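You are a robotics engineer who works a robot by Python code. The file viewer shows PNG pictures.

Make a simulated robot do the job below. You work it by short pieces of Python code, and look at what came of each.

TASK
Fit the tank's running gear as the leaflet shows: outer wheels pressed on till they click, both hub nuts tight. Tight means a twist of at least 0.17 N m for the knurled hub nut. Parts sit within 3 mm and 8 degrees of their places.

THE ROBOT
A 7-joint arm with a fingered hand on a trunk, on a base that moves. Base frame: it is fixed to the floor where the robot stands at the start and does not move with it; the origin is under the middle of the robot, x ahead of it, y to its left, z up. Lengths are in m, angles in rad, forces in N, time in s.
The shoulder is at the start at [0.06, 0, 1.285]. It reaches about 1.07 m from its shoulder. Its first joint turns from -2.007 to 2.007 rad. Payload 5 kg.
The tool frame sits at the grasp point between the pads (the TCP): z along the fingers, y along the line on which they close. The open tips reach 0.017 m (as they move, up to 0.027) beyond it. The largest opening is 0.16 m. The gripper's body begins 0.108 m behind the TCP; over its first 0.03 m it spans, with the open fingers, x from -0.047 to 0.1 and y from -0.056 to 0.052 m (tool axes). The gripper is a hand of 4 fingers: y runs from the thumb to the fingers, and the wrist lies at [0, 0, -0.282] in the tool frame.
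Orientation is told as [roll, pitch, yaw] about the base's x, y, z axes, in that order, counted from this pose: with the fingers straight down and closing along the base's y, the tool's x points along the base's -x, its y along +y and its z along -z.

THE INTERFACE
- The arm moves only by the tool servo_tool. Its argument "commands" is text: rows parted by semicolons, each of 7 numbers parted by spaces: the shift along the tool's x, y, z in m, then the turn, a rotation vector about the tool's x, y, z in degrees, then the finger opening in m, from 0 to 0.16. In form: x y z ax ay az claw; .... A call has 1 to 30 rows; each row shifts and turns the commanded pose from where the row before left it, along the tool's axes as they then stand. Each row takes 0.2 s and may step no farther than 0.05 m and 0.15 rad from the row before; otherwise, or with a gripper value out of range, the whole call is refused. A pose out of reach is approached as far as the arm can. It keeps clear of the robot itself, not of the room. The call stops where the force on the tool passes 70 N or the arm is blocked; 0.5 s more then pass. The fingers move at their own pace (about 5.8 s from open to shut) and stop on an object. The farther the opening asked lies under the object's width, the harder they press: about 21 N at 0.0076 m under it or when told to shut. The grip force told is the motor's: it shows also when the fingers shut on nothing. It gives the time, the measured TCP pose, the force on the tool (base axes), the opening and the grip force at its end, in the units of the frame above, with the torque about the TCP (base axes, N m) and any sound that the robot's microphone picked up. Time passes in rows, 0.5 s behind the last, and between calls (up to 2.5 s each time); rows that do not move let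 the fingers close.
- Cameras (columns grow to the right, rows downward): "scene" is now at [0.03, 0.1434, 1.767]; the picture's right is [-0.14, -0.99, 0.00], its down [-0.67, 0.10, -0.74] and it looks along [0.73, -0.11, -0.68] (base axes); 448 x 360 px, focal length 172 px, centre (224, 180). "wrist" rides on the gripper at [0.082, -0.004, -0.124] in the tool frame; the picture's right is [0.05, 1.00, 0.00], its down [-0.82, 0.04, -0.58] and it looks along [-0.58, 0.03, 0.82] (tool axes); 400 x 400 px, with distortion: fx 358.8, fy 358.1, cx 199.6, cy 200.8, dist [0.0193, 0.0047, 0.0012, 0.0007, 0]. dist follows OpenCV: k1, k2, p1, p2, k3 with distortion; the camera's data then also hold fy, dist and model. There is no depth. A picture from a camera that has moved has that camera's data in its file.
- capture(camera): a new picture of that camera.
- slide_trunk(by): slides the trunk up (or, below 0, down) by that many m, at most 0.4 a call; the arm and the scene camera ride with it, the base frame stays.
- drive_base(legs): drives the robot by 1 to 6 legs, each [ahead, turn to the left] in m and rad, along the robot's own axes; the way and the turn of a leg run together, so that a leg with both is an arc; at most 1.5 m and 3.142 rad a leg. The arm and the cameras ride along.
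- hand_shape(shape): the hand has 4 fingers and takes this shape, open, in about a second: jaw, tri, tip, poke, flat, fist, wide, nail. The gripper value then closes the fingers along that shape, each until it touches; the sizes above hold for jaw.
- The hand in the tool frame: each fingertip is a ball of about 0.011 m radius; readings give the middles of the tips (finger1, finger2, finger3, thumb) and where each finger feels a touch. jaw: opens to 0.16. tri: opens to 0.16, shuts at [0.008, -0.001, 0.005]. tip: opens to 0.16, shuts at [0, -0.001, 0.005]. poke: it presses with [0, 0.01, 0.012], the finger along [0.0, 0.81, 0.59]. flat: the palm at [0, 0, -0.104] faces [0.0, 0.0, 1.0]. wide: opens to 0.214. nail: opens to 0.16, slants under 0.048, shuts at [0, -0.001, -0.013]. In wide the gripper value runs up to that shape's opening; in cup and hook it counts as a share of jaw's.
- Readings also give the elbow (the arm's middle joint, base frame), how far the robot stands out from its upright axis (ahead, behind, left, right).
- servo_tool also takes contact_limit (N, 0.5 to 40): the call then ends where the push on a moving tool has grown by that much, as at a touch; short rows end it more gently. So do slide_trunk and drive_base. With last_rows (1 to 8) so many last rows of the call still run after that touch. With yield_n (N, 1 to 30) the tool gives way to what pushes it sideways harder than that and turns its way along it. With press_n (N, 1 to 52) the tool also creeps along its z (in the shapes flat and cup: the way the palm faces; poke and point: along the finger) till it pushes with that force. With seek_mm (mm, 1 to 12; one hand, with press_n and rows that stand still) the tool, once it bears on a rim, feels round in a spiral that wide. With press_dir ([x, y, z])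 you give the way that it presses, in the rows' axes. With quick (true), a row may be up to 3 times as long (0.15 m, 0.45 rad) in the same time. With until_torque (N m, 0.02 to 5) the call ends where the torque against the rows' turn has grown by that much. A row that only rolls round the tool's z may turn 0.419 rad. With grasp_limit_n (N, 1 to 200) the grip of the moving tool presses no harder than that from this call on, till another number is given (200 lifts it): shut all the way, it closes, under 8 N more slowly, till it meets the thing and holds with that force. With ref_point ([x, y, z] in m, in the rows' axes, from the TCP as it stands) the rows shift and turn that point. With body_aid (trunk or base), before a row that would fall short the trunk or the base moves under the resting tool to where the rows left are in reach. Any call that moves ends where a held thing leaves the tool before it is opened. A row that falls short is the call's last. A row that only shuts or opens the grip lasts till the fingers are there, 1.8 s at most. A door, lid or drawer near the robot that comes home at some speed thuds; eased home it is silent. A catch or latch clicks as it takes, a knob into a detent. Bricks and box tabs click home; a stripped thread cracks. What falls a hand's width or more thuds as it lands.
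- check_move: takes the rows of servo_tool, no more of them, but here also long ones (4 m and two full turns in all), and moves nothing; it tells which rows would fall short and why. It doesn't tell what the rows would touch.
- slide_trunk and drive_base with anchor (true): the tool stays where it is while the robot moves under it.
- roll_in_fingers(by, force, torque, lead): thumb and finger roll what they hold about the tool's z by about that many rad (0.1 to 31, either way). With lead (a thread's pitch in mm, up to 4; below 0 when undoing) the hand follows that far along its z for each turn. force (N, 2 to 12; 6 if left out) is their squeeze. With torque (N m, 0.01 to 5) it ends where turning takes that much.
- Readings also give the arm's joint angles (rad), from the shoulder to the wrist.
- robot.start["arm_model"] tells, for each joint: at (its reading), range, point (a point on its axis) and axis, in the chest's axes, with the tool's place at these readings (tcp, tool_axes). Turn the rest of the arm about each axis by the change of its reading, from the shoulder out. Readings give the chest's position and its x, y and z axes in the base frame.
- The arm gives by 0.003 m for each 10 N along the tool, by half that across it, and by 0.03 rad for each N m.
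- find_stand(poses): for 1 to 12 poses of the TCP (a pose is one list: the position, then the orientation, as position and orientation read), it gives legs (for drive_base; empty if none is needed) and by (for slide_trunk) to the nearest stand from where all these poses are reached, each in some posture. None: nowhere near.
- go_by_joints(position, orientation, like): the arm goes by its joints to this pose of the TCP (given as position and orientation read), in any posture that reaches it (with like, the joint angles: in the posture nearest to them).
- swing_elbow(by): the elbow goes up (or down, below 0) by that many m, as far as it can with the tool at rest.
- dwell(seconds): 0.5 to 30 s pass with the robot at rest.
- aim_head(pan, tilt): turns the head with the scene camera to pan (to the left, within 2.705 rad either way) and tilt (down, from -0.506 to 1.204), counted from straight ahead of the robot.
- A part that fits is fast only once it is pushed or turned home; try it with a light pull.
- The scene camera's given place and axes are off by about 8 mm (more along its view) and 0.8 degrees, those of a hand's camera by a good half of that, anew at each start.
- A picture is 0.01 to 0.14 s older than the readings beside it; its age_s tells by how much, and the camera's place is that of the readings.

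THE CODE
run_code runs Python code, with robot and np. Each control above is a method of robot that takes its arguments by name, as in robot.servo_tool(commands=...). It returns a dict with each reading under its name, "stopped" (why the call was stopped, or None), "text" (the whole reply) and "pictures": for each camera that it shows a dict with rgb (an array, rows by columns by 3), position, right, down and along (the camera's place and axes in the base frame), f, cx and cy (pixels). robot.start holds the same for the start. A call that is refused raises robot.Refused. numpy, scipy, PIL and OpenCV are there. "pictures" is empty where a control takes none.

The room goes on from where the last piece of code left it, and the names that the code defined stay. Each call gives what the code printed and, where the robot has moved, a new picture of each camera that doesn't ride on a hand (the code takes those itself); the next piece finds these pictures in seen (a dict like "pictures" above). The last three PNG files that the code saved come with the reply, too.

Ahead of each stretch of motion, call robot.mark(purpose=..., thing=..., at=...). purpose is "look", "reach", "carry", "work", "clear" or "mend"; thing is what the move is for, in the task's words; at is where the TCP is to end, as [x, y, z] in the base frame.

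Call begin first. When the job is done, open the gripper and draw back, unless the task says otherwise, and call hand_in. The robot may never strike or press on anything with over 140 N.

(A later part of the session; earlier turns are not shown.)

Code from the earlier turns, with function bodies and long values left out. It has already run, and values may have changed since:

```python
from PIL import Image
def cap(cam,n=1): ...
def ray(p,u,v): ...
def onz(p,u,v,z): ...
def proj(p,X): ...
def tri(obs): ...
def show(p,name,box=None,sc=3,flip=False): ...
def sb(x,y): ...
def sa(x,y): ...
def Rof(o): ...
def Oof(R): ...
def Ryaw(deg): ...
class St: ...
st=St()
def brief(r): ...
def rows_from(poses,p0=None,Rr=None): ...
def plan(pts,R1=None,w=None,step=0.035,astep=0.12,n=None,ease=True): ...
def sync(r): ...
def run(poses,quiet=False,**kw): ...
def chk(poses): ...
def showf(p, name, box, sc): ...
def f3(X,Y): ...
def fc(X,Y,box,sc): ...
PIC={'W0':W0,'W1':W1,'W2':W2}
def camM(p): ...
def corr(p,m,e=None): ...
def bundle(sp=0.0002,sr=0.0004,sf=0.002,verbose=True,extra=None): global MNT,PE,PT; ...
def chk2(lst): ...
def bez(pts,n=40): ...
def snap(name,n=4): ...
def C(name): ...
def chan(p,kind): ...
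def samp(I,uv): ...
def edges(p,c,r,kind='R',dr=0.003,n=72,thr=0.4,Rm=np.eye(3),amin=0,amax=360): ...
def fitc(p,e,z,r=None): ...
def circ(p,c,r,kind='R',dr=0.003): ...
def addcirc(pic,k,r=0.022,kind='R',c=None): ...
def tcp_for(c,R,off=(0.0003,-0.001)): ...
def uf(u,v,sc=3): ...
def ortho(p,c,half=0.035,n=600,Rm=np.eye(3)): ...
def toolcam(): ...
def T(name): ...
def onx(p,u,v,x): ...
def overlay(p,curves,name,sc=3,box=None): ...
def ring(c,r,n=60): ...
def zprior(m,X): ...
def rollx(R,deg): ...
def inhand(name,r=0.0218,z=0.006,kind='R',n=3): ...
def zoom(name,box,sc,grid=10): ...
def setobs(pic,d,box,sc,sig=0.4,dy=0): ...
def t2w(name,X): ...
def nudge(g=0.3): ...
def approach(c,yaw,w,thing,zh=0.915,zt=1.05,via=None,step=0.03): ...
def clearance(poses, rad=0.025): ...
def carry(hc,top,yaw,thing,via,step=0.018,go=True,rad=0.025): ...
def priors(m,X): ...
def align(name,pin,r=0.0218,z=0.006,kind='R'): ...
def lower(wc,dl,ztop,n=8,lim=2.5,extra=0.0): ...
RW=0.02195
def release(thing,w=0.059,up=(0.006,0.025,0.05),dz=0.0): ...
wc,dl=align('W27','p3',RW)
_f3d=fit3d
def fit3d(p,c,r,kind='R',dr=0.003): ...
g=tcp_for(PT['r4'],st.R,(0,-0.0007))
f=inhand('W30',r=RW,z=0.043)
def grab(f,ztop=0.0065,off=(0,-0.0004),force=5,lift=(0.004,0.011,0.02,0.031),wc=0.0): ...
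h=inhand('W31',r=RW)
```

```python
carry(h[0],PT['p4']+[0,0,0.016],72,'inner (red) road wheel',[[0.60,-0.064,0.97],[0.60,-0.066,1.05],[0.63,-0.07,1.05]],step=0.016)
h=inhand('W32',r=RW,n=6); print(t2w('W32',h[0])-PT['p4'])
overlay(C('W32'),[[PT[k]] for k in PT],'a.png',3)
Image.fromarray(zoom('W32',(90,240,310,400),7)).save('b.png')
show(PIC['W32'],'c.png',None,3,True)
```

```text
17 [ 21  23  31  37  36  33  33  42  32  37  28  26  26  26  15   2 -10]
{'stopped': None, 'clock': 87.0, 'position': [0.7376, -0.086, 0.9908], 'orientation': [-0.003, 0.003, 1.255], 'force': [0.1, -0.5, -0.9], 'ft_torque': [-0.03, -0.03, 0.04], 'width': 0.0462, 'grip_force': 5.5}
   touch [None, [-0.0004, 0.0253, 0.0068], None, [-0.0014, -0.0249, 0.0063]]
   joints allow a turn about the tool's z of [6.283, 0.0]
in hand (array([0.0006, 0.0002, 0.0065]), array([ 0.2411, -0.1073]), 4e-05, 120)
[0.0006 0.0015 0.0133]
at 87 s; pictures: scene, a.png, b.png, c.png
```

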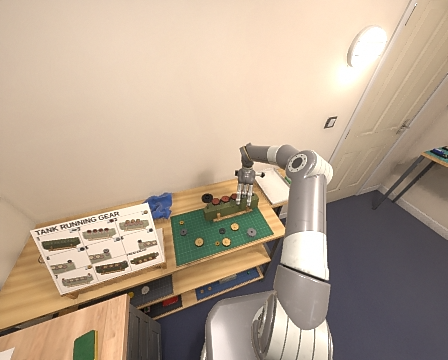

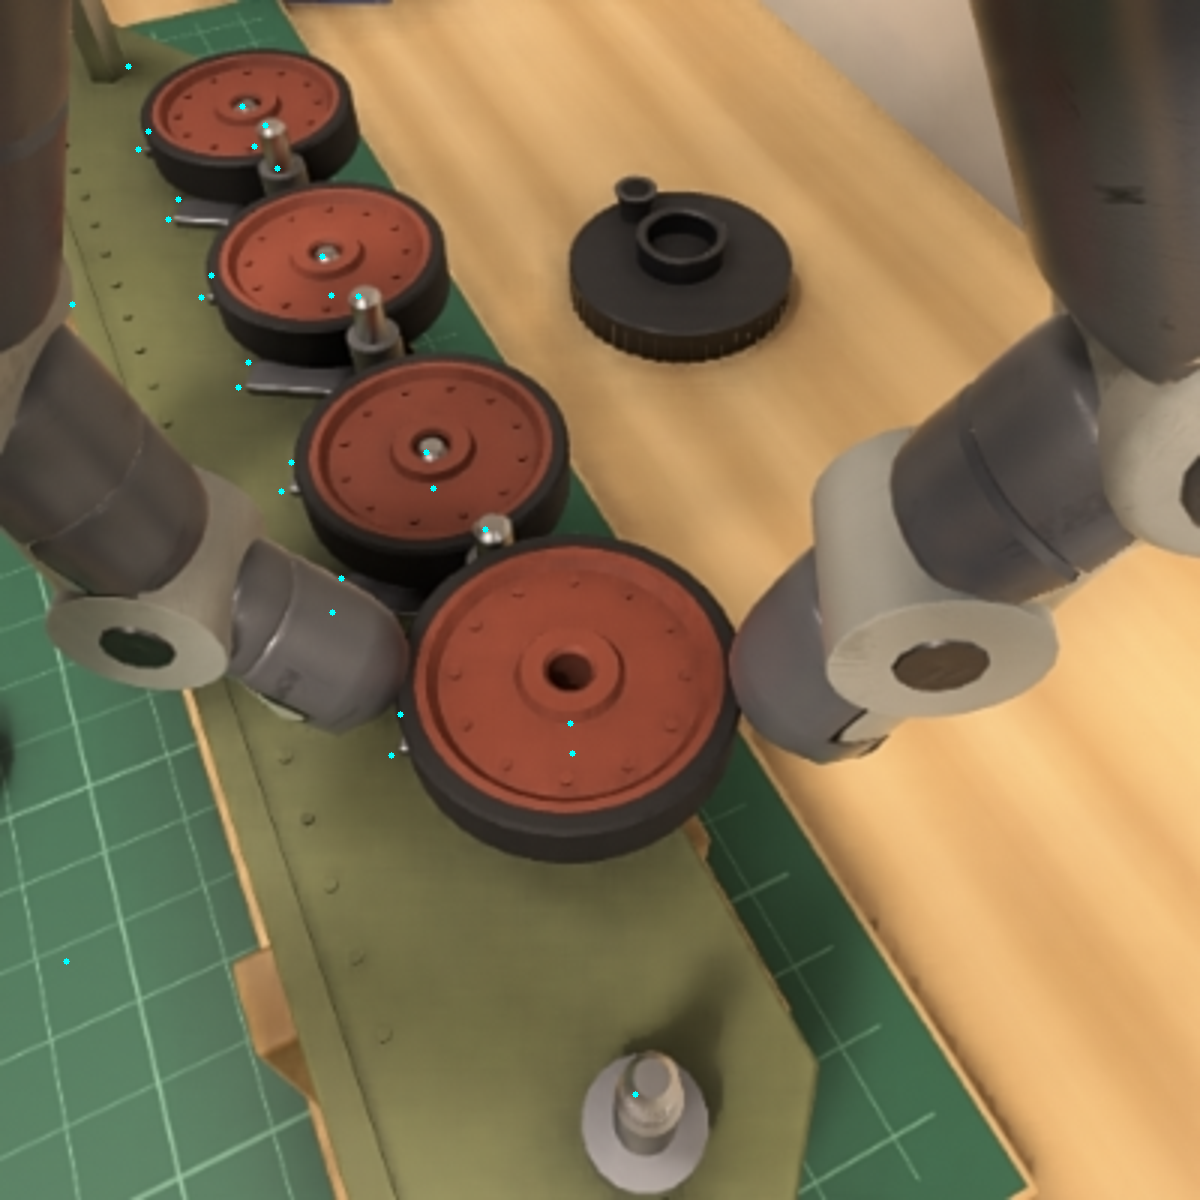

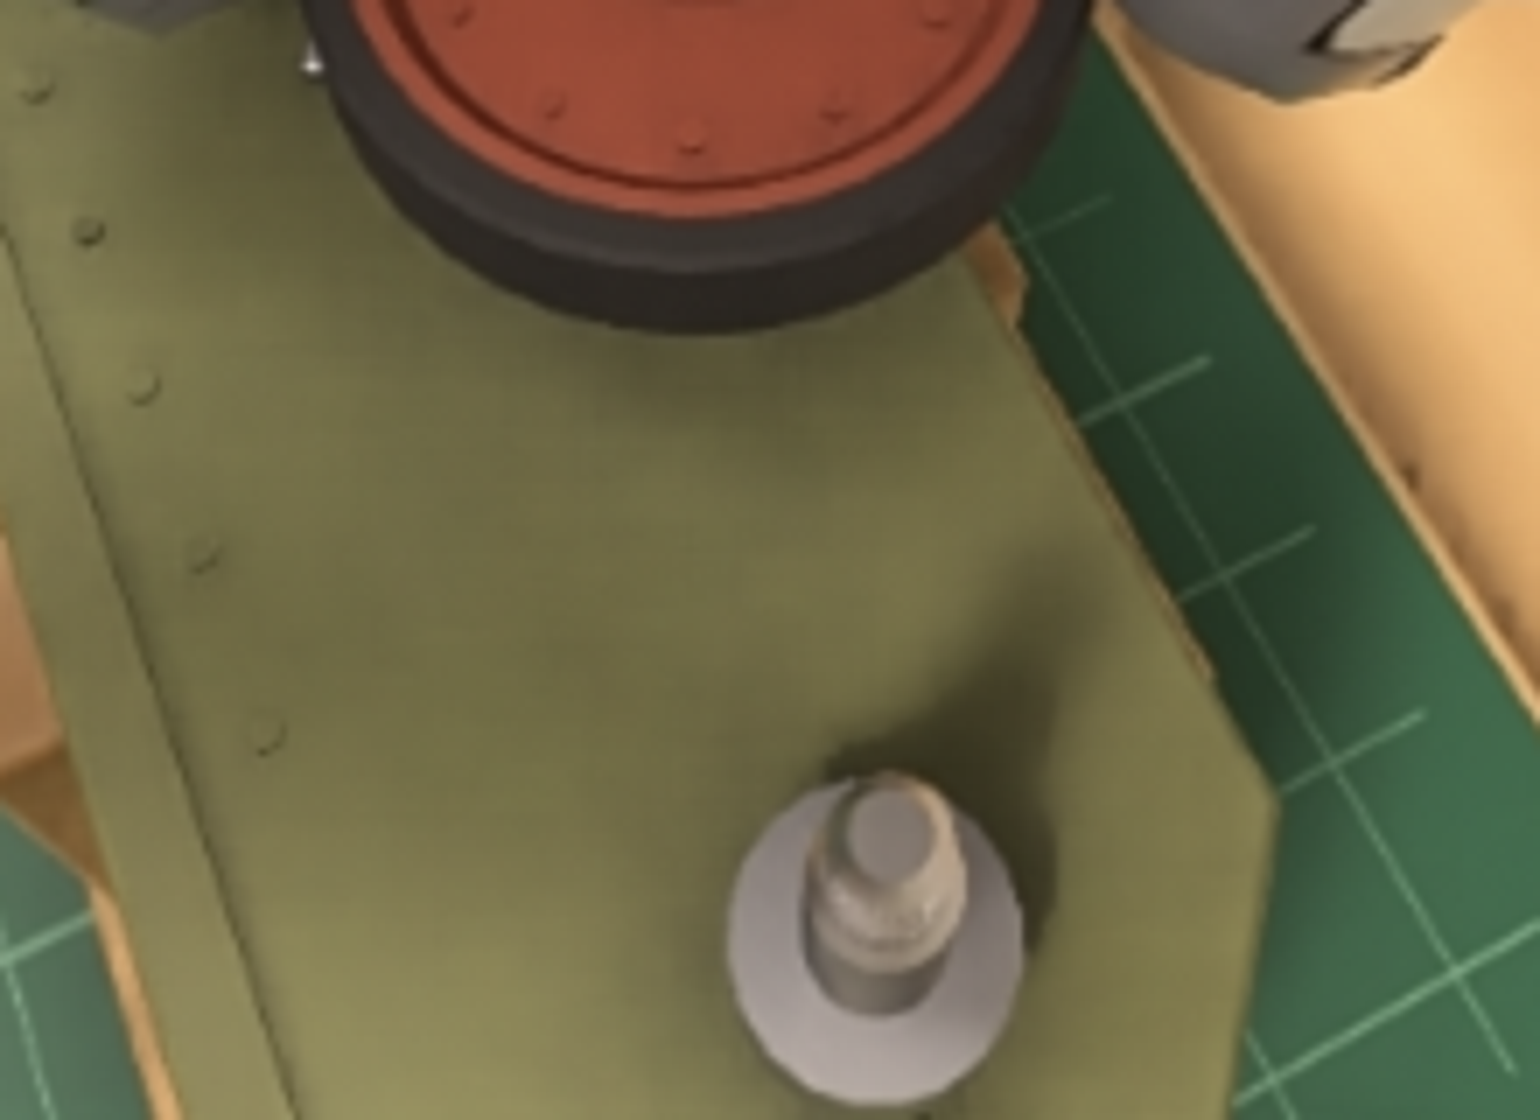

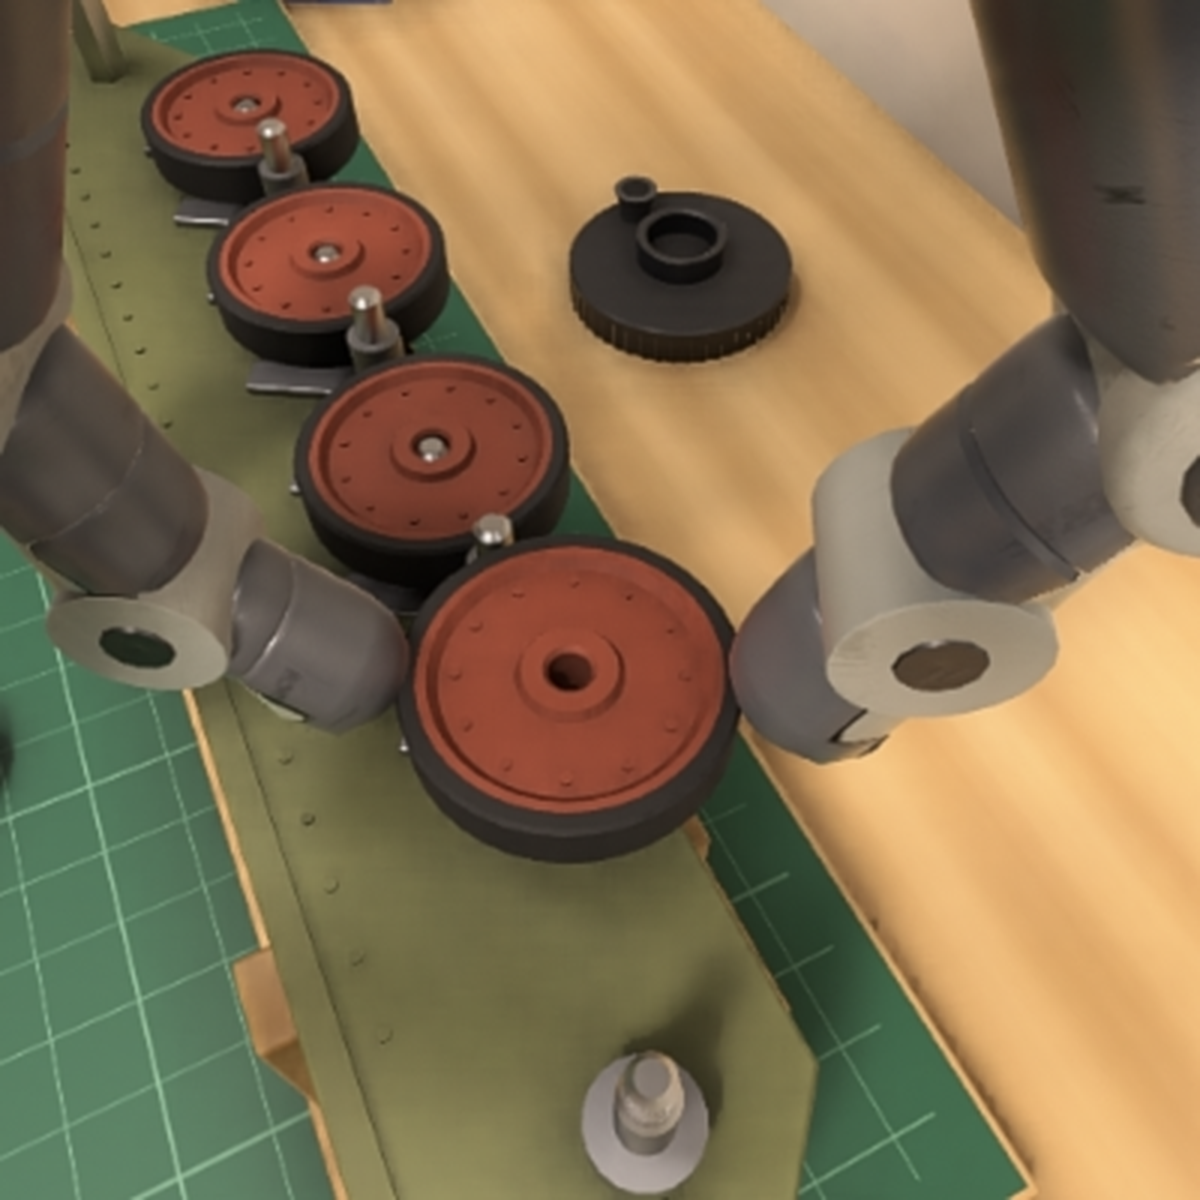

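```python
setobs('W32',dict(idT=(889,832),idC=(875,939),a7b=(304,69)),(90,240),7)
setobs('W32',dict(q1=(271,126),q2=(365,294),q3=(493,526),a2b=(175,219),a4b=(247,386),a4a=(255,362)),(0,0),3,0.5)
for pic,ks in dict(W22='1',W27='12',W32='123').items():
    for k in ks: addcirc(pic,'w'+k,c=PT['c'+k]+[0,0,0.0115])
bundle(sp=0.001,sr=0.001,extra=priors,verbose=False); print(MNT,PE['W32'])
for k in ['w1','p1','w2','p2','p3','p4','idT','idC']: print(k,PT[k])
wc,dl=align('W32','p4',RW)
print(fit3d(C('W32'),PT['c3']+[0,0,0.012],RW),PT['c3'])
lower(wc,dl,PT['c4'][2]+0.0115,n=7)
inhand('W33',r=RW); show(PIC['W33'],'a.png',None,2,True)
```

```text
W22 w1 [0.7038 0.0959 0.972 ] 0.0219 6e-05 69
W27 w1 [0.704  0.0958 0.972 ] 0.0219 7e-05 71
W27 w2 [0.7147 0.0349 0.972 ] 0.0219 6e-05 69
W32 w1 [0.7051 0.0953 0.972 ] 0.0218 0.00012 69
W32 w2 [0.7159 0.0348 0.972 ] 0.0217 9e-05 72
W32 w3 [ 0.7269 -0.0257  0.972 ] 0.0217 6e-05 69
[-0.0043  0.002   0.0001 -0.0025 -0.0022  0.0085  0.0009] [-0.0009 -0.0007  0.0006  0.0002  0.0003 -0.0006]
w1 [0.7042 0.0966 0.9717]
p1 [0.7042 0.0964 0.9706]
w2 [0.7151 0.0356 0.9717]
p2 [0.7152 0.0355 0.9705]
p3 [ 0.7263 -0.0254  0.9705]
p4 [ 0.7373 -0.0864  0.9705]
idT [ 0.7312 -0.1419  0.9911]
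idC [ 0.7312 -0.142   0.9653]
hand (array([0.0003, 0.    , 0.0066]), array([ 0.2128, -0.159 ]), 4e-05, 120) world [ 0.7366 -0.0859  0.9844] delta [ 0.0007 -0.0005 -0.0139]
(array([ 0.7262, -0.0249,  0.9713]), array([-0.1434, -0.3389]), 4e-05, 114) [ 0.7263 -0.0254  0.9604]
seat z 0.9799250188856948
{'stopped': None, 'clock': 88.9, 'position': [0.7371, -0.0856, 0.9789], 'orientation': [-0.003, 0.004, 1.254], 'force': [0.6, 0.0, -0.5], 'ft_torque': [-0.02, 0.06, 0.01], 'width': 0.0459, 'grip_force': 5.3}
   touch [None, [-0.0003, 0.0252, 0.0077], None, [-0.0015, -0.0258, 0.0075]]
   joints allow a turn about the tool's z of [6.283, -0.175]
in hand (array([0.0003, 0.0002, 0.0066]), array([ 0.2401, -0.1238]), 4e-05, 120)
at 89 s; pictures: scene, a.png
```

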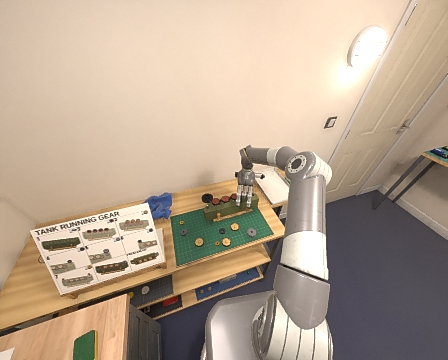

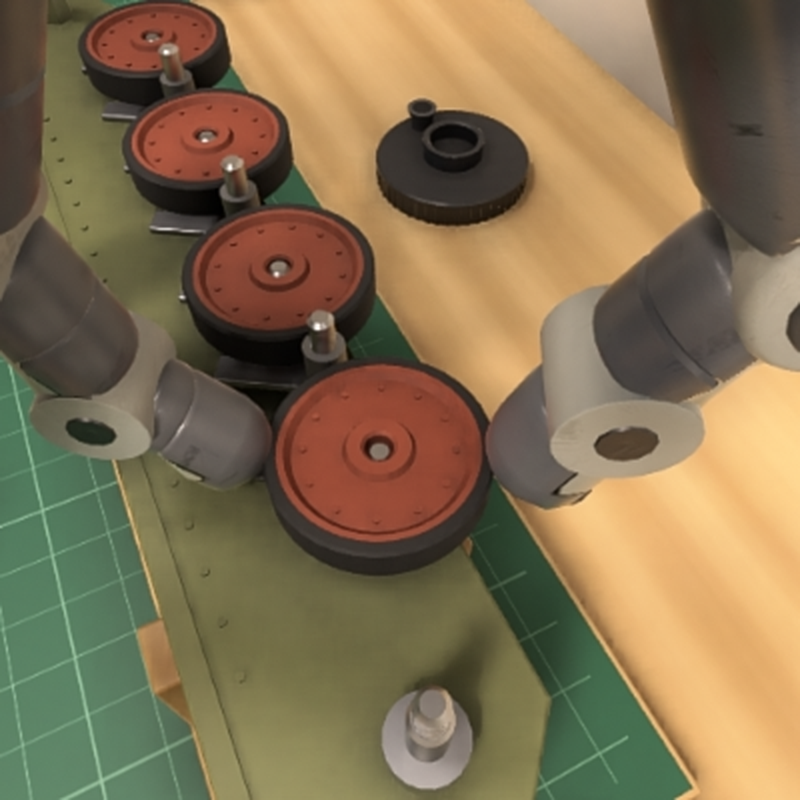

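```python
release('inner (red) road wheel',dz=0.0004)
snap('W34'); print(fit3d(C('W34'),PT['c4']+[0,0,0.012],RW),fit3d(C('W34'),PT['c3']+[0,0,0.012],RW)); show(PIC['W34'],'a.png',None,2,True)
approach(PT['t2'],66,0.059,'outer (tan) road wheel',via=[[0.56,0.02,1.06],[0.491,0.063,1.02]])
f=inhand('W35',r=RW,z=0.043); show(PIC['W35'],'b.png',None,2,True)
```

```text
{'stopped': None, 'clock': 91.0, 'position': [0.737, -0.0861, 1.0291], 'orientation': [-0.005, 0.002, 1.254], 'force': [0.0, 0.0, -1.1], 'ft_torque': [0.01, 0.01, -0.05], 'width': 0.0587, 'grip_force': 0.2}
   joints allow a turn about the tool's z of [6.283, 0.0]
(array([ 0.7379, -0.0873,  0.9713]), array([-0.0868,  0.071 ]), 4e-05, 120) (array([ 0.727 , -0.0265,  0.9713]), array([-0.1015,  0.0459]), 5e-05, 116)
{'stopped': None, 'clock': 94.1, 'position': [0.489, 0.0642, 0.9158], 'orientation': [-0.001, -0.001, 1.155], 'force': [-0.2, -0.7, 0.8], 'ft_torque': [-0.01, 0.0, 0.03], 'width': 0.0587, 'grip_force': 0.0}
   joints allow a turn about the tool's z of [6.283, -1.222]
in hand (array([-0.0005, -0.0014,  0.043 ]), array([ 0.1506, -0.0007]), 4e-05, 120)
at 94 s; pictures: scene, a.png, b.png
```

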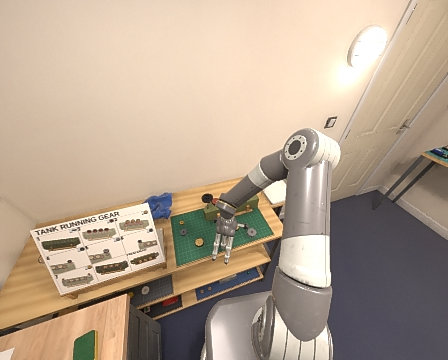

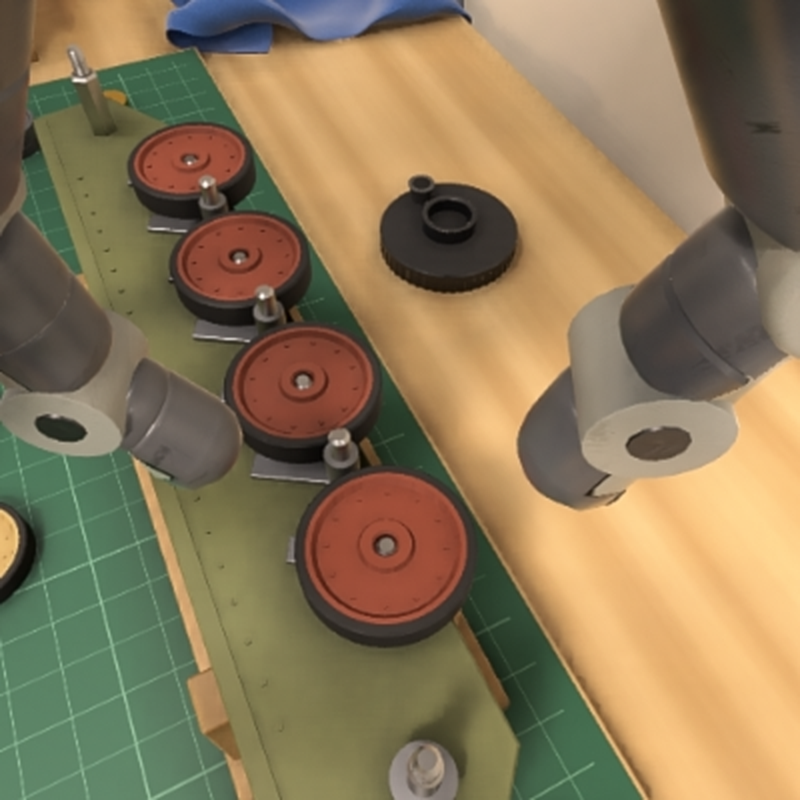

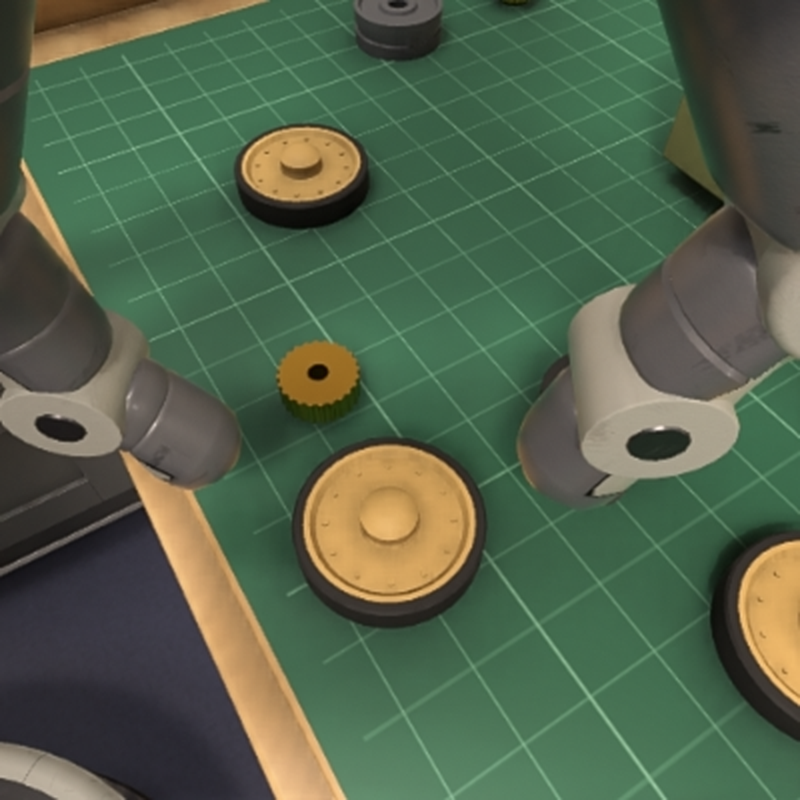

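```python
grab(f[0])
h=inhand('W36',r=RW); assert abs(h[0][2]-0.006)<0.002 and np.abs(h[1]).max()<2
carry(h[0],PT['q3']+[0,0,0.017],76,'outer (tan) road wheel',[[0.50,0.055,0.99],[0.57,0.01,1.06]])
h=inhand('W37',r=RW,n=6); print(t2w('W37',h[0])-PT['q3'])
def auto_w(pic,ks,z=0.9717):
    for k in ks: addcirc(pic,'w'+k,c=np.r_[PT['p'+k][:2],z])
overlay(C('W37'),[[PT[k]] for k in PT],'a.png',3)
show(PIC['W37'],'c.png',None,3,True)
```

```text
{'stopped': None, 'clock': 97.4, 'position': [0.4913, 0.0641, 0.879], 'orientation': [-0.002, -0.001, 1.154], 'force': [0.2, 0.7, 0.8], 'ft_torque': [0.01, 0.06, -0.01], 'width': 0.0438, 'grip_force': 5.1}
   mean force [-0.61, 0.28, 2.4]
   touch [None, [0.0006, 0.0269, 0.0091], None, [-0.0022, -0.0226, 0.0081]]
   joints allow a turn about the tool's z of [6.283, -1.222]
[[0.0304, 0.1107, -0.004], [0.0006, 0.0343, 0.0061], [-0.0297, 0.111, -0.0033], [0.0006, -0.0329, 0.0037]]
{'stopped': None, 'clock': 98.7, 'position': [0.4902, 0.0626, 0.909], 'orientation': [-0.001, -0.002, 1.156], 'force': [-0.6, -0.5, -0.1], 'ft_torque': [-0.02, 0.05, 0.0], 'width': 0.0436, 'grip_force': 5.1}
   touch [None, [0.001, 0.0263, 0.0082], None, [-0.0023, -0.0234, 0.0083]]
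   joints allow a turn about the tool's z of [6.283, -1.222]
[[0.0303, 0.0998, 0.0022], [0.0001, 0.0344, 0.0069], [-0.0299, 0.0988, 0.0013], [0.0006, -0.0329, 0.0037]]
in hand (array([0.0002, 0.0017, 0.0071]), array([0.1437, 0.0258]), 4e-05, 120)
20 [88 85 80 73 64 75 69 55 44 52 35 39 42 45 45 44 39 31 18  4]
{'stopped': None, 'clock': 103.1, 'position': [0.7337, -0.0557, 1.0072], 'orientation': [0.003, 0.0, 1.319], 'force': [0.2, 0.2, -0.1], 'ft_torque': [-0.03, -0.01, 0.01], 'width': 0.0436, 'grip_force': 5.2}
   touch [None, [0.0008, 0.0264, 0.0077], None, [-0.002, -0.0228, 0.0079]]
   joints allow a turn about the tool's z of [6.283, 0.0]
in hand (array([0.0002, 0.0017, 0.0071]), array([0.1636, 0.0226]), 4e-05, 120)
[0.0006 0.0013 0.0179]
at 103 s; pictures: scene, a.png, c.png
```

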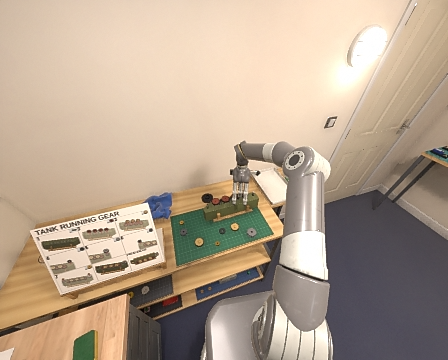

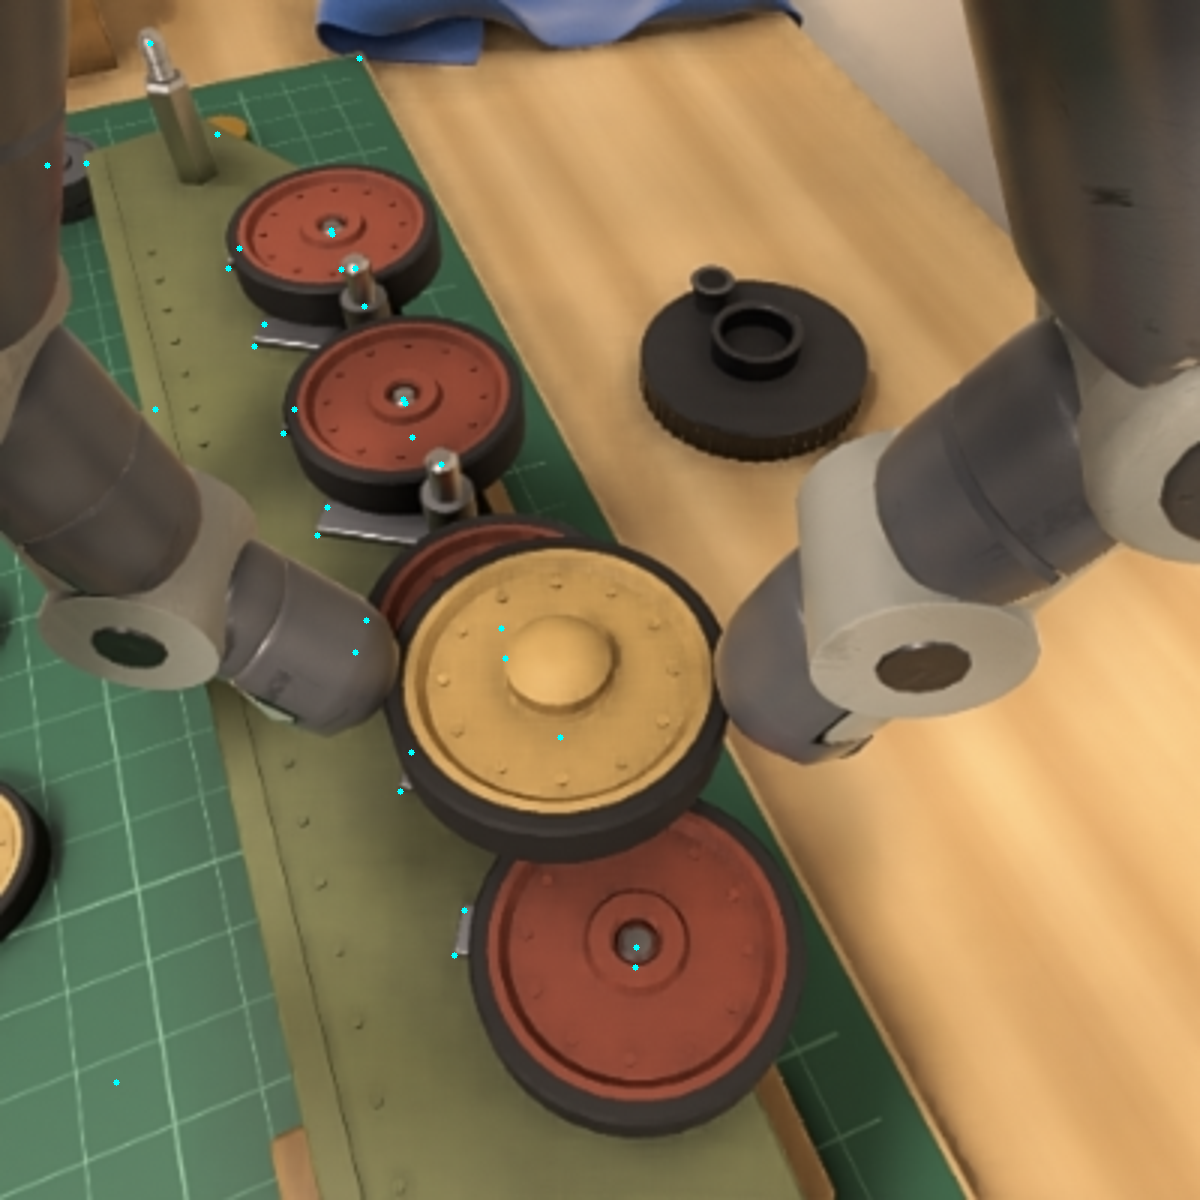

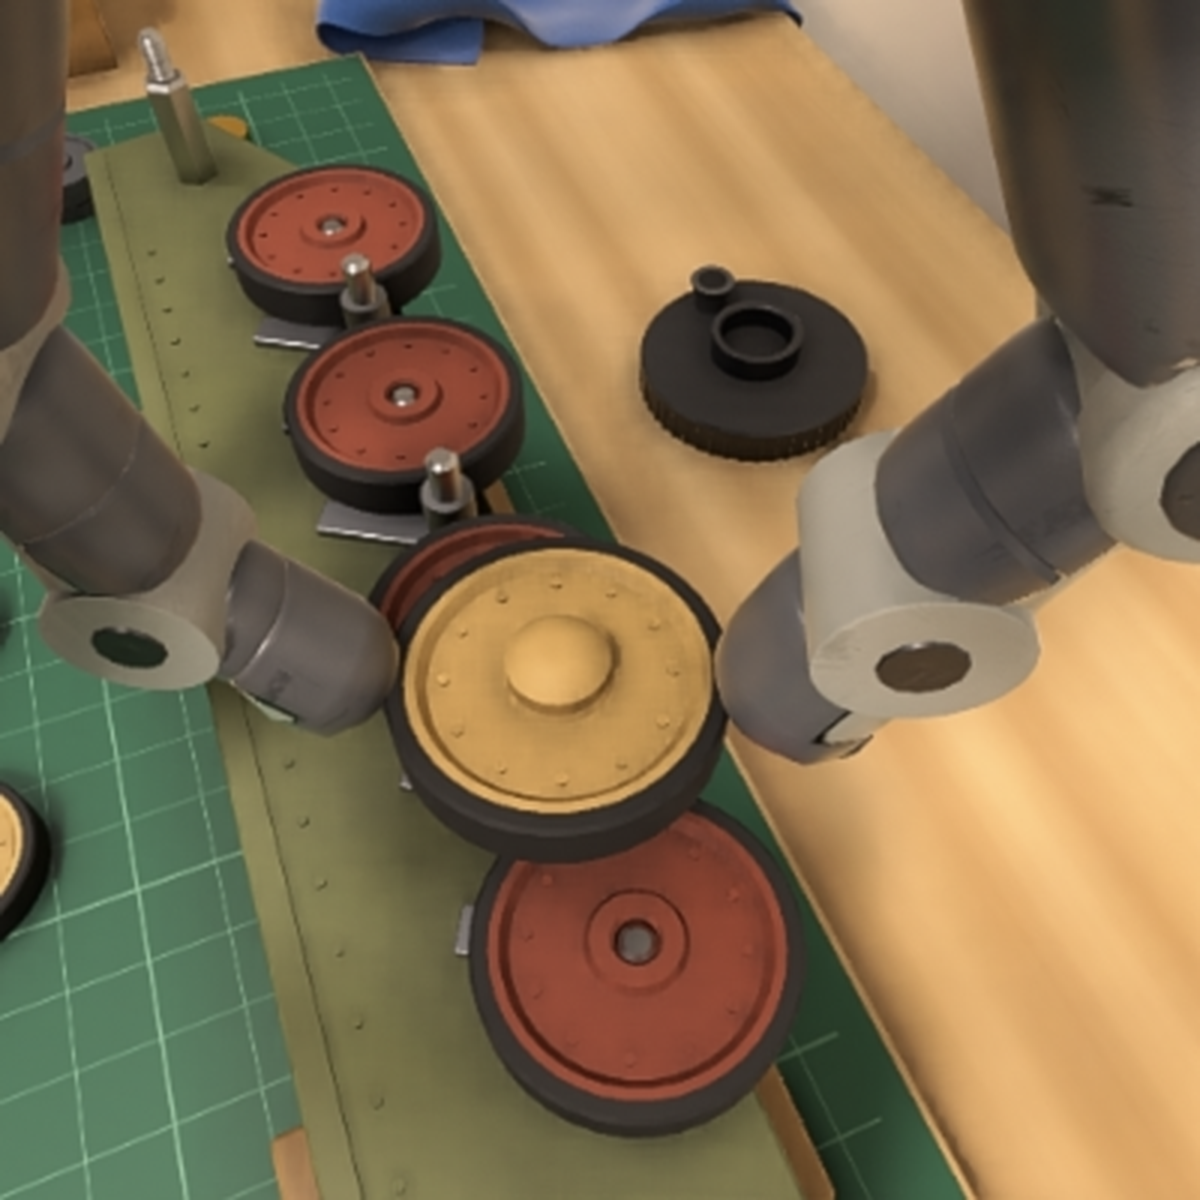

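```python
setobs('W37',dict(q1=(355,262),q2=(442,458),a2b=(253,341),a4b=(317,530),a4a=(328,502),a7a=(464,905),a7b=(455,951),p4=(636,944),hexT=(150,37),matBL=(360,54)),(0,0),3,0.5)
auto_w('W37','12')
bundle(sp=0.001,sr=0.001,extra=priors,verbose=False); print(MNT,PE['W37'])
wc,dl=align('W37','q3',RW)
print(fit3d(C('W37'),PT['c4']+[0,0,0.012],RW),PT['c4'],PT['s1'])
lower(wc,dl,0.9845,n=8,lim=3)
inhand('W38',r=RW); show(PIC['W38'],'a.png',None,2,True)
```

```text
W37 w1 [0.7044 0.0993 0.9717] 0.0222 6e-05 71
W37 w2 [0.7153 0.0376 0.9717] 0.0221 6e-05 71
[-0.0042  0.002   0.0002 -0.0022 -0.0022  0.0082  0.0009] [-0.0001 -0.0002 -0.0012 -0.0005  0.0001  0.0006]
hand (array([0.0002, 0.0018, 0.0072]), array([0.1806, 0.0471]), 4e-05, 120) world [ 0.7321 -0.0547  0.9993] delta [-0.0004 -0.001  -0.0165]
(array([ 0.7371, -0.086 ,  0.9718]), array([-0.1661, -0.0879]), 3e-05, 94) [ 0.7372 -0.0862  0.9605] [0.7095 0.066  0.9728]
seat z 0.9921265967358728
{'stopped': None, 'clock': 105.1, 'position': [0.7329, -0.057, 0.9927], 'orientation': [0.0, 0.001, 1.327], 'force': [1.3, -0.6, -0.3], 'ft_torque': [0.0, 0.01, -0.02], 'width': 0.0436, 'grip_force': 5.4}
   touch [None, [0.002, 0.0252, 0.0079], None, [-0.0021, -0.0234, 0.0084]]
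   joints allow a turn about the tool's z of [6.283, 0.0]
in hand (array([0.0002, 0.0018, 0.0069]), array([0.0866, 0.0504]), 4e-05, 120)
at 105 s; pictures: scene, a.png
```

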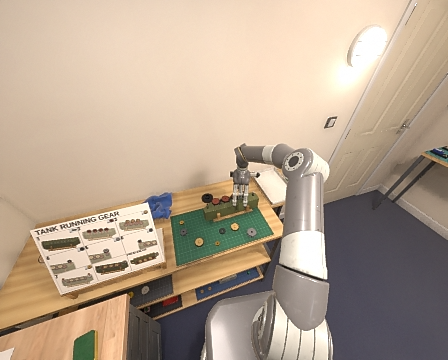

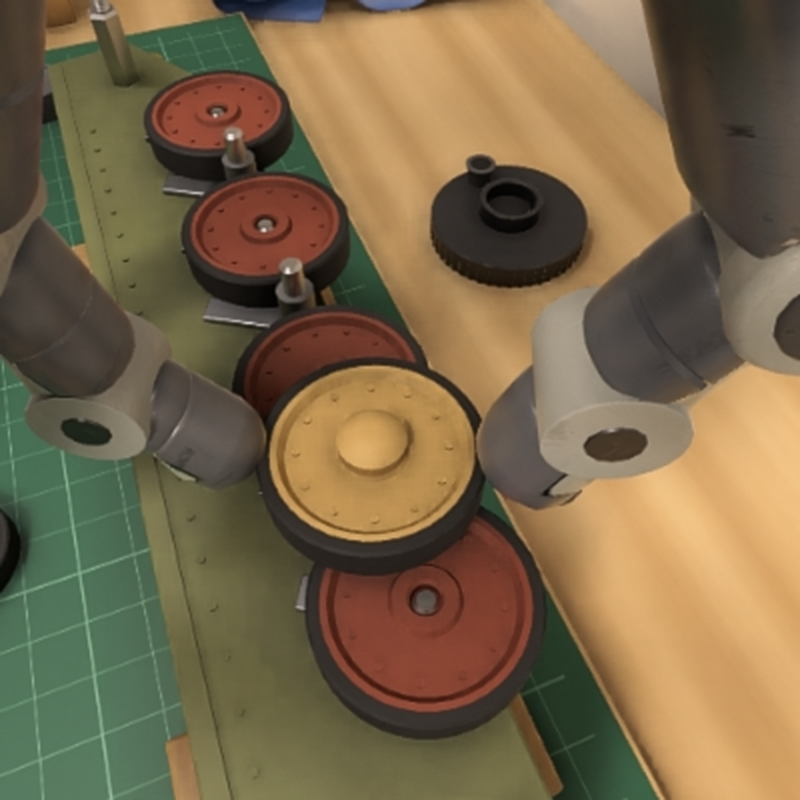

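```python
robot.mark(purpose='work',thing='outer (tan) road wheel',at=(st.p-[0,0,0.001]).tolist())
def rel(name):
    a=fit3d(C(name),np.r_[PT['q3'][:2],0.985],RW); b=fit3d(C(name),np.r_[PT['p4'][:2],0.9717],RW); print('tan',a,'red',b,'dz',a[0]-b[0])
rel('W38')
r=run([(st.p,st.R,0.0)]*6,press_n=8); print(r['fingertips'])
inhand('W39',r=RW); rel('W39'); show(PIC['W39'],'a.png',None,2,True)
```

```text
tan (array([ 0.7305, -0.0557,  0.9856]), array([-0.0539,  0.0524]), 4e-05, 120) red (array([ 0.7358, -0.0856,  0.9716]), array([ 0.1126, -0.2635]), 4e-05, 87) dz [-0.0054  0.0299  0.014 ]
{'stopped': None, 'clock': 106.6, 'position': [0.7333, -0.0566, 0.9899], 'orientation': [0.0, -0.001, 1.327], 'force': [0.0, -0.2, 7.8], 'ft_torque': [0.04, -0.01, 0.0], 'width': 0.0435, 'grip_force': 4.6}
   mean force [0.45, 0.25, 5.14]
   touch [None, [0.0008, 0.0261, 0.0069], None, [-0.0028, -0.0232, 0.0071]]
   joints allow a turn about the tool's z of [6.283, 0.0]
   heard snap
[[0.0303, 0.099, 0.0016], [-0.0002, 0.0345, 0.0062], [-0.0299, 0.0988, 0.0013], [0.0006, -0.0329, 0.0037]]
in hand (array([-0.    ,  0.0017,  0.0057]), array([-0.0367,  0.0478]), 4e-05, 118)
tan (array([ 0.7321, -0.0562,  0.9848]), array([-0.0075,  0.0012]), 4e-05, 117) red (array([ 0.7376, -0.0863,  0.972 ]), array([ 0.004 , -0.1522]), 3e-05, 87) dz [-0.0055  0.0301  0.0128]
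at 107 s; pictures: scene, a.png
```

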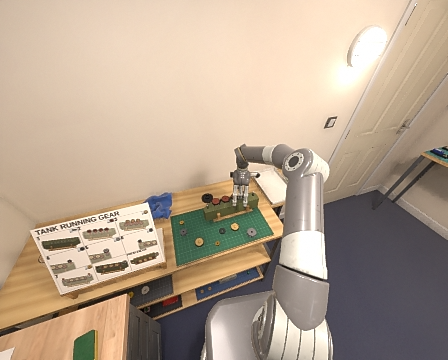

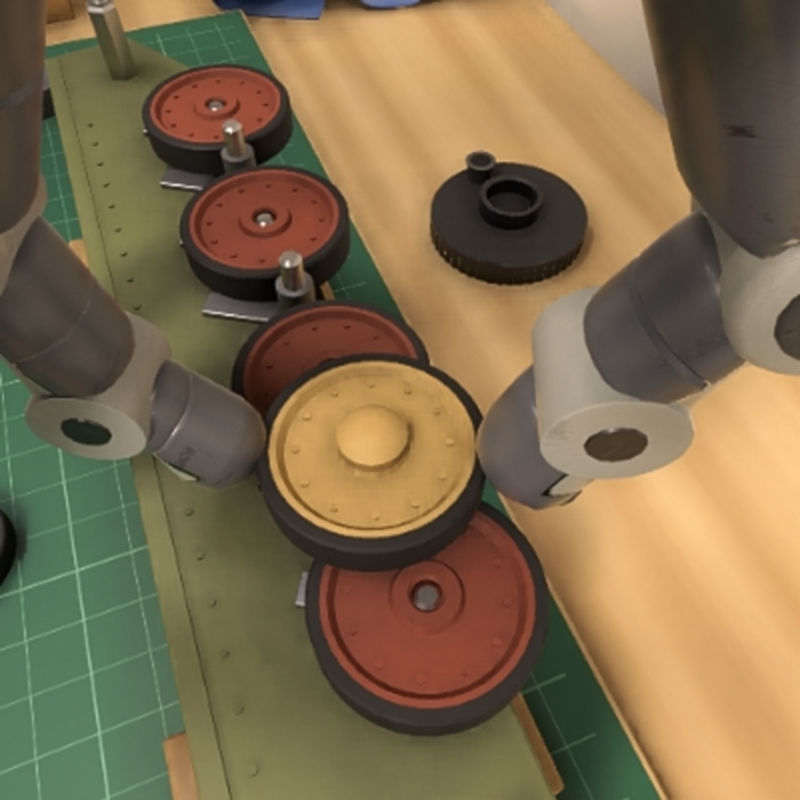

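```python
st.p[2]=r['position'][2]-0.0024
def pull(d=(0.002,0.004,0.005)):
    p0=st.p.copy(); return run([(p0+[0,0,z],st.R,0.0) for z in list(d)+[d[-1]]*2])
r=pull()
inhand('W40',r=RW); rel('W40')
```

```text
{'stopped': None, 'clock': 107.6, 'position': [0.7335, -0.057, 0.9915], 'orientation': [0.001, 0.001, 1.327], 'force': [0.9, -1.2, 1.6], 'ft_torque': [0.03, -0.04, -0.01], 'width': 0.0435, 'grip_force': 4.4}
   mean force [0.66, 0.3, 0.83]
   touch [None, [0.0013, 0.0258, 0.0084], None, [-0.0018, -0.0238, 0.0082]]
   joints allow a turn about the tool's z of [6.283, 0.0]
in hand (array([0.0002, 0.0016, 0.0067]), array([0.1402, 0.1578]), 4e-05, 118)
tan (array([ 0.7319, -0.0564,  0.9841]), array([-0.1653, -0.0007]), 3e-05, 118) red (array([ 0.7374, -0.0865,  0.9713]), array([-0.165 ,  0.0563]), 3e-05, 86) dz [-0.0055  0.0301  0.0128]
at 108 s; pictures: scene
```

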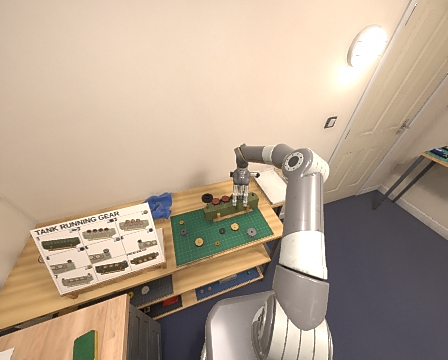

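```python
st.p[2]=0.9915
r=pull((0.0025,))
inhand('W40',r=RW); rel('W40')
```

```text
{'stopped': None, 'clock': 108.3, 'position': [0.7335, -0.0573, 0.9929], 'orientation': [0.001, 0.001, 1.327], 'force': [0.5, -0.2, -1.5], 'ft_torque': [-0.03, -0.02, -0.04], 'width': 0.0434, 'grip_force': 4.8}
   mean force [0.62, 0.06, -2.41]
   touch [None, [0.0011, 0.0261, 0.0095], None, [-0.0021, -0.0227, 0.0091]]
   joints allow a turn about the tool's z of [6.283, 0.0]
in hand (array([0.0001, 0.0017, 0.0083]), array([ 0.2295, -0.0222]), 4e-05, 116)
tan (array([ 0.732 , -0.0564,  0.9856]), array([ 0.1059, -0.0906]), 4e-05, 116) red (array([ 0.7375, -0.0866,  0.9729]), array([-0.0189,  0.0052]), 3e-05, 87) dz [-0.0054  0.0302  0.0126]
at 108 s; pictures: scene
```

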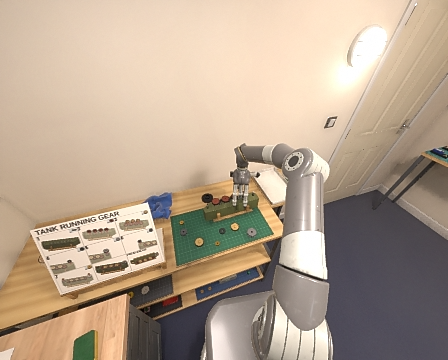

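```python
release('outer (tan) road wheel',up=(0.006,0.022,0.04))
approach(PT['t3'],58,0.059,'outer (tan) road wheel',via=[[0.62,-0.02,1.05],[0.565,0.0,1.05],[0.572,0.002,1.0]],step=0.025)
f=inhand('W41',r=RW,z=0.043); show(PIC['W41'],'b.png',None,2,True)
```

```text
{'stopped': None, 'clock': 110.4, 'position': [0.7317, -0.0567, 1.0339], 'orientation': [0.0, -0.001, 1.33], 'force': [1.0, 0.3, -0.5], 'ft_torque': [-0.02, -0.02, -0.03], 'width': 0.0585, 'grip_force': 0.1}
   joints allow a turn about the tool's z of [6.283, 0.0]
{'stopped': None, 'clock': 113.1, 'position': [0.5759, 0.0046, 0.9159], 'orientation': [0.003, 0.004, 1.012], 'force': [-0.1, 1.0, -0.7], 'ft_torque': [0.02, 0.02, 0.01], 'width': 0.0585, 'grip_force': 0.0}
   joints allow a turn about the tool's z of [6.283, -0.873]
in hand (array([ 0.0027, -0.0032,  0.0435]), array([ 0.3756, -0.2734]), 4e-05, 120)
at 113 s; pictures: scene, b.png
```

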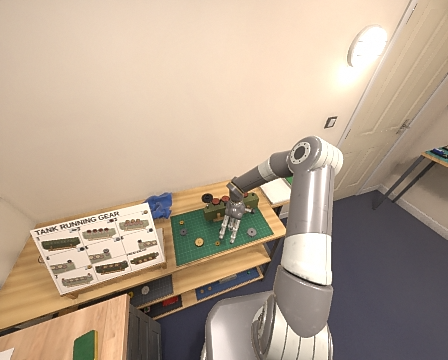

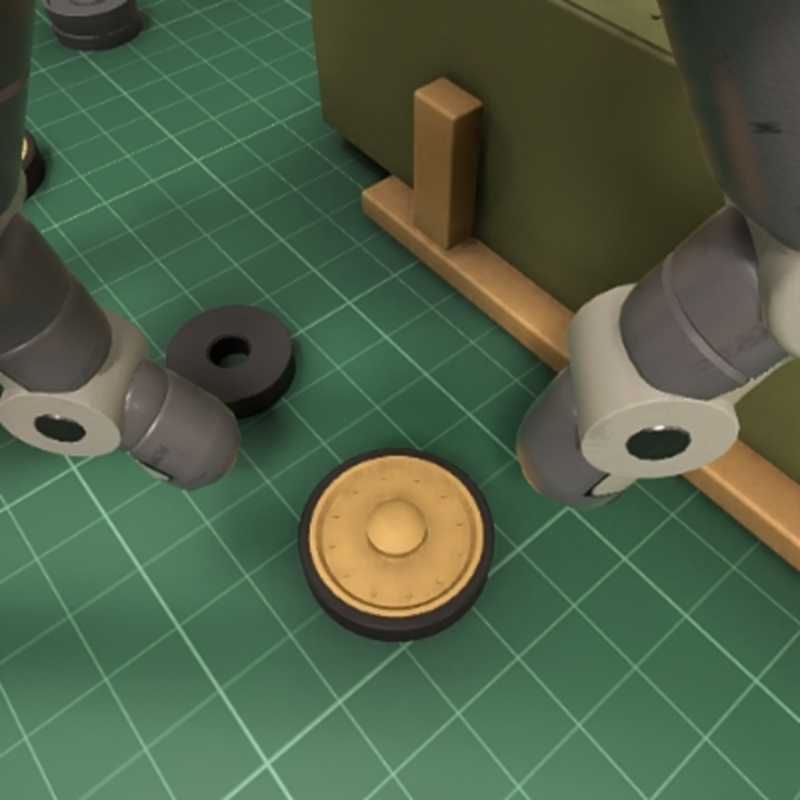

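```python
ZROW=0.988
grab(f[0])
h=inhand('W42',r=RW); assert abs(h[0][2]-0.006)<0.002 and np.abs(h[1]).max()<2
carry(h[0],PT['q2']+[0,0,0.017],80,'outer (tan) road wheel',[[0.565,0.0,0.99],[0.58,0.0,1.07]])
h=inhand('W43',r=RW,n=6); print(t2w('W43',h[0])-PT['q2'])
show(PIC['W43'],'c.png',None,3,True)
```

```text
{'stopped': None, 'clock': 116.9, 'position': [0.5752, -0.0005, 0.8773], 'orientation': [0.002, 0.002, 1.014], 'force': [0.1, 0.1, 2.2], 'ft_torque': [-0.04, -0.07, -0.02], 'width': 0.0429, 'grip_force': 4.7}
   mean force [-0.6, 0.31, 2.55]
   touch [None, [-0.0001, 0.027, 0.0087], None, [-0.0006, -0.025, 0.0105]]
   joints allow a turn about the tool's z of [6.283, -1.047]
[[0.0297, 0.1086, -0.0018], [-0.0004, 0.0351, 0.0064], [-0.03, 0.1101, -0.0026], [-0.0002, -0.0317, 0.0043]]
{'stopped': None, 'clock': 118.2, 'position': [0.5753, -0.0015, 0.9078], 'orientation': [0.002, 0.002, 1.014], 'force': [-0.3, -0.2, -0.7], 'ft_torque': [0.02, 0.01, -0.05], 'width': 0.0429, 'grip_force': 4.9}
   touch [None, [-0.0003, 0.0259, 0.008], None, [0.0, -0.0225, 0.0084]]
   joints allow a turn about the tool's z of [6.283, -0.873]
[[0.03, 0.1066, 0.0007], [-0.0004, 0.0351, 0.0064], [-0.0296, 0.0998, 0.0015], [-0.0002, -0.0317, 0.0043]]
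in hand (array([-0.0008,  0.0026,  0.007 ]), array([-0.4947,  0.0443]), 3e-05, 115)
16 [24 24 36 46 41 32 40 32 34 40 43 42 37 27 13  0]
{'stopped': None, 'clock': 122.0, 'position': [0.7231, 0.0032, 1.0087], 'orientation': [-0.004, -0.001, 1.39], 'force': [0.3, 0.2, -0.1], 'ft_torque': [0.0, -0.04, 0.0], 'width': 0.0426, 'grip_force': 4.6}
   touch [None, [-0.0003, 0.0251, 0.0087], None, [0.0002, -0.0221, 0.0079]]
   joints allow a turn about the tool's z of [6.283, -0.175]
in hand (array([-0.0008,  0.0026,  0.007 ]), array([-0.5488,  0.0483]), 4e-05, 116)
[-0.001   0.0011  0.0177]
at 122 s; pictures: scene, c.png
```

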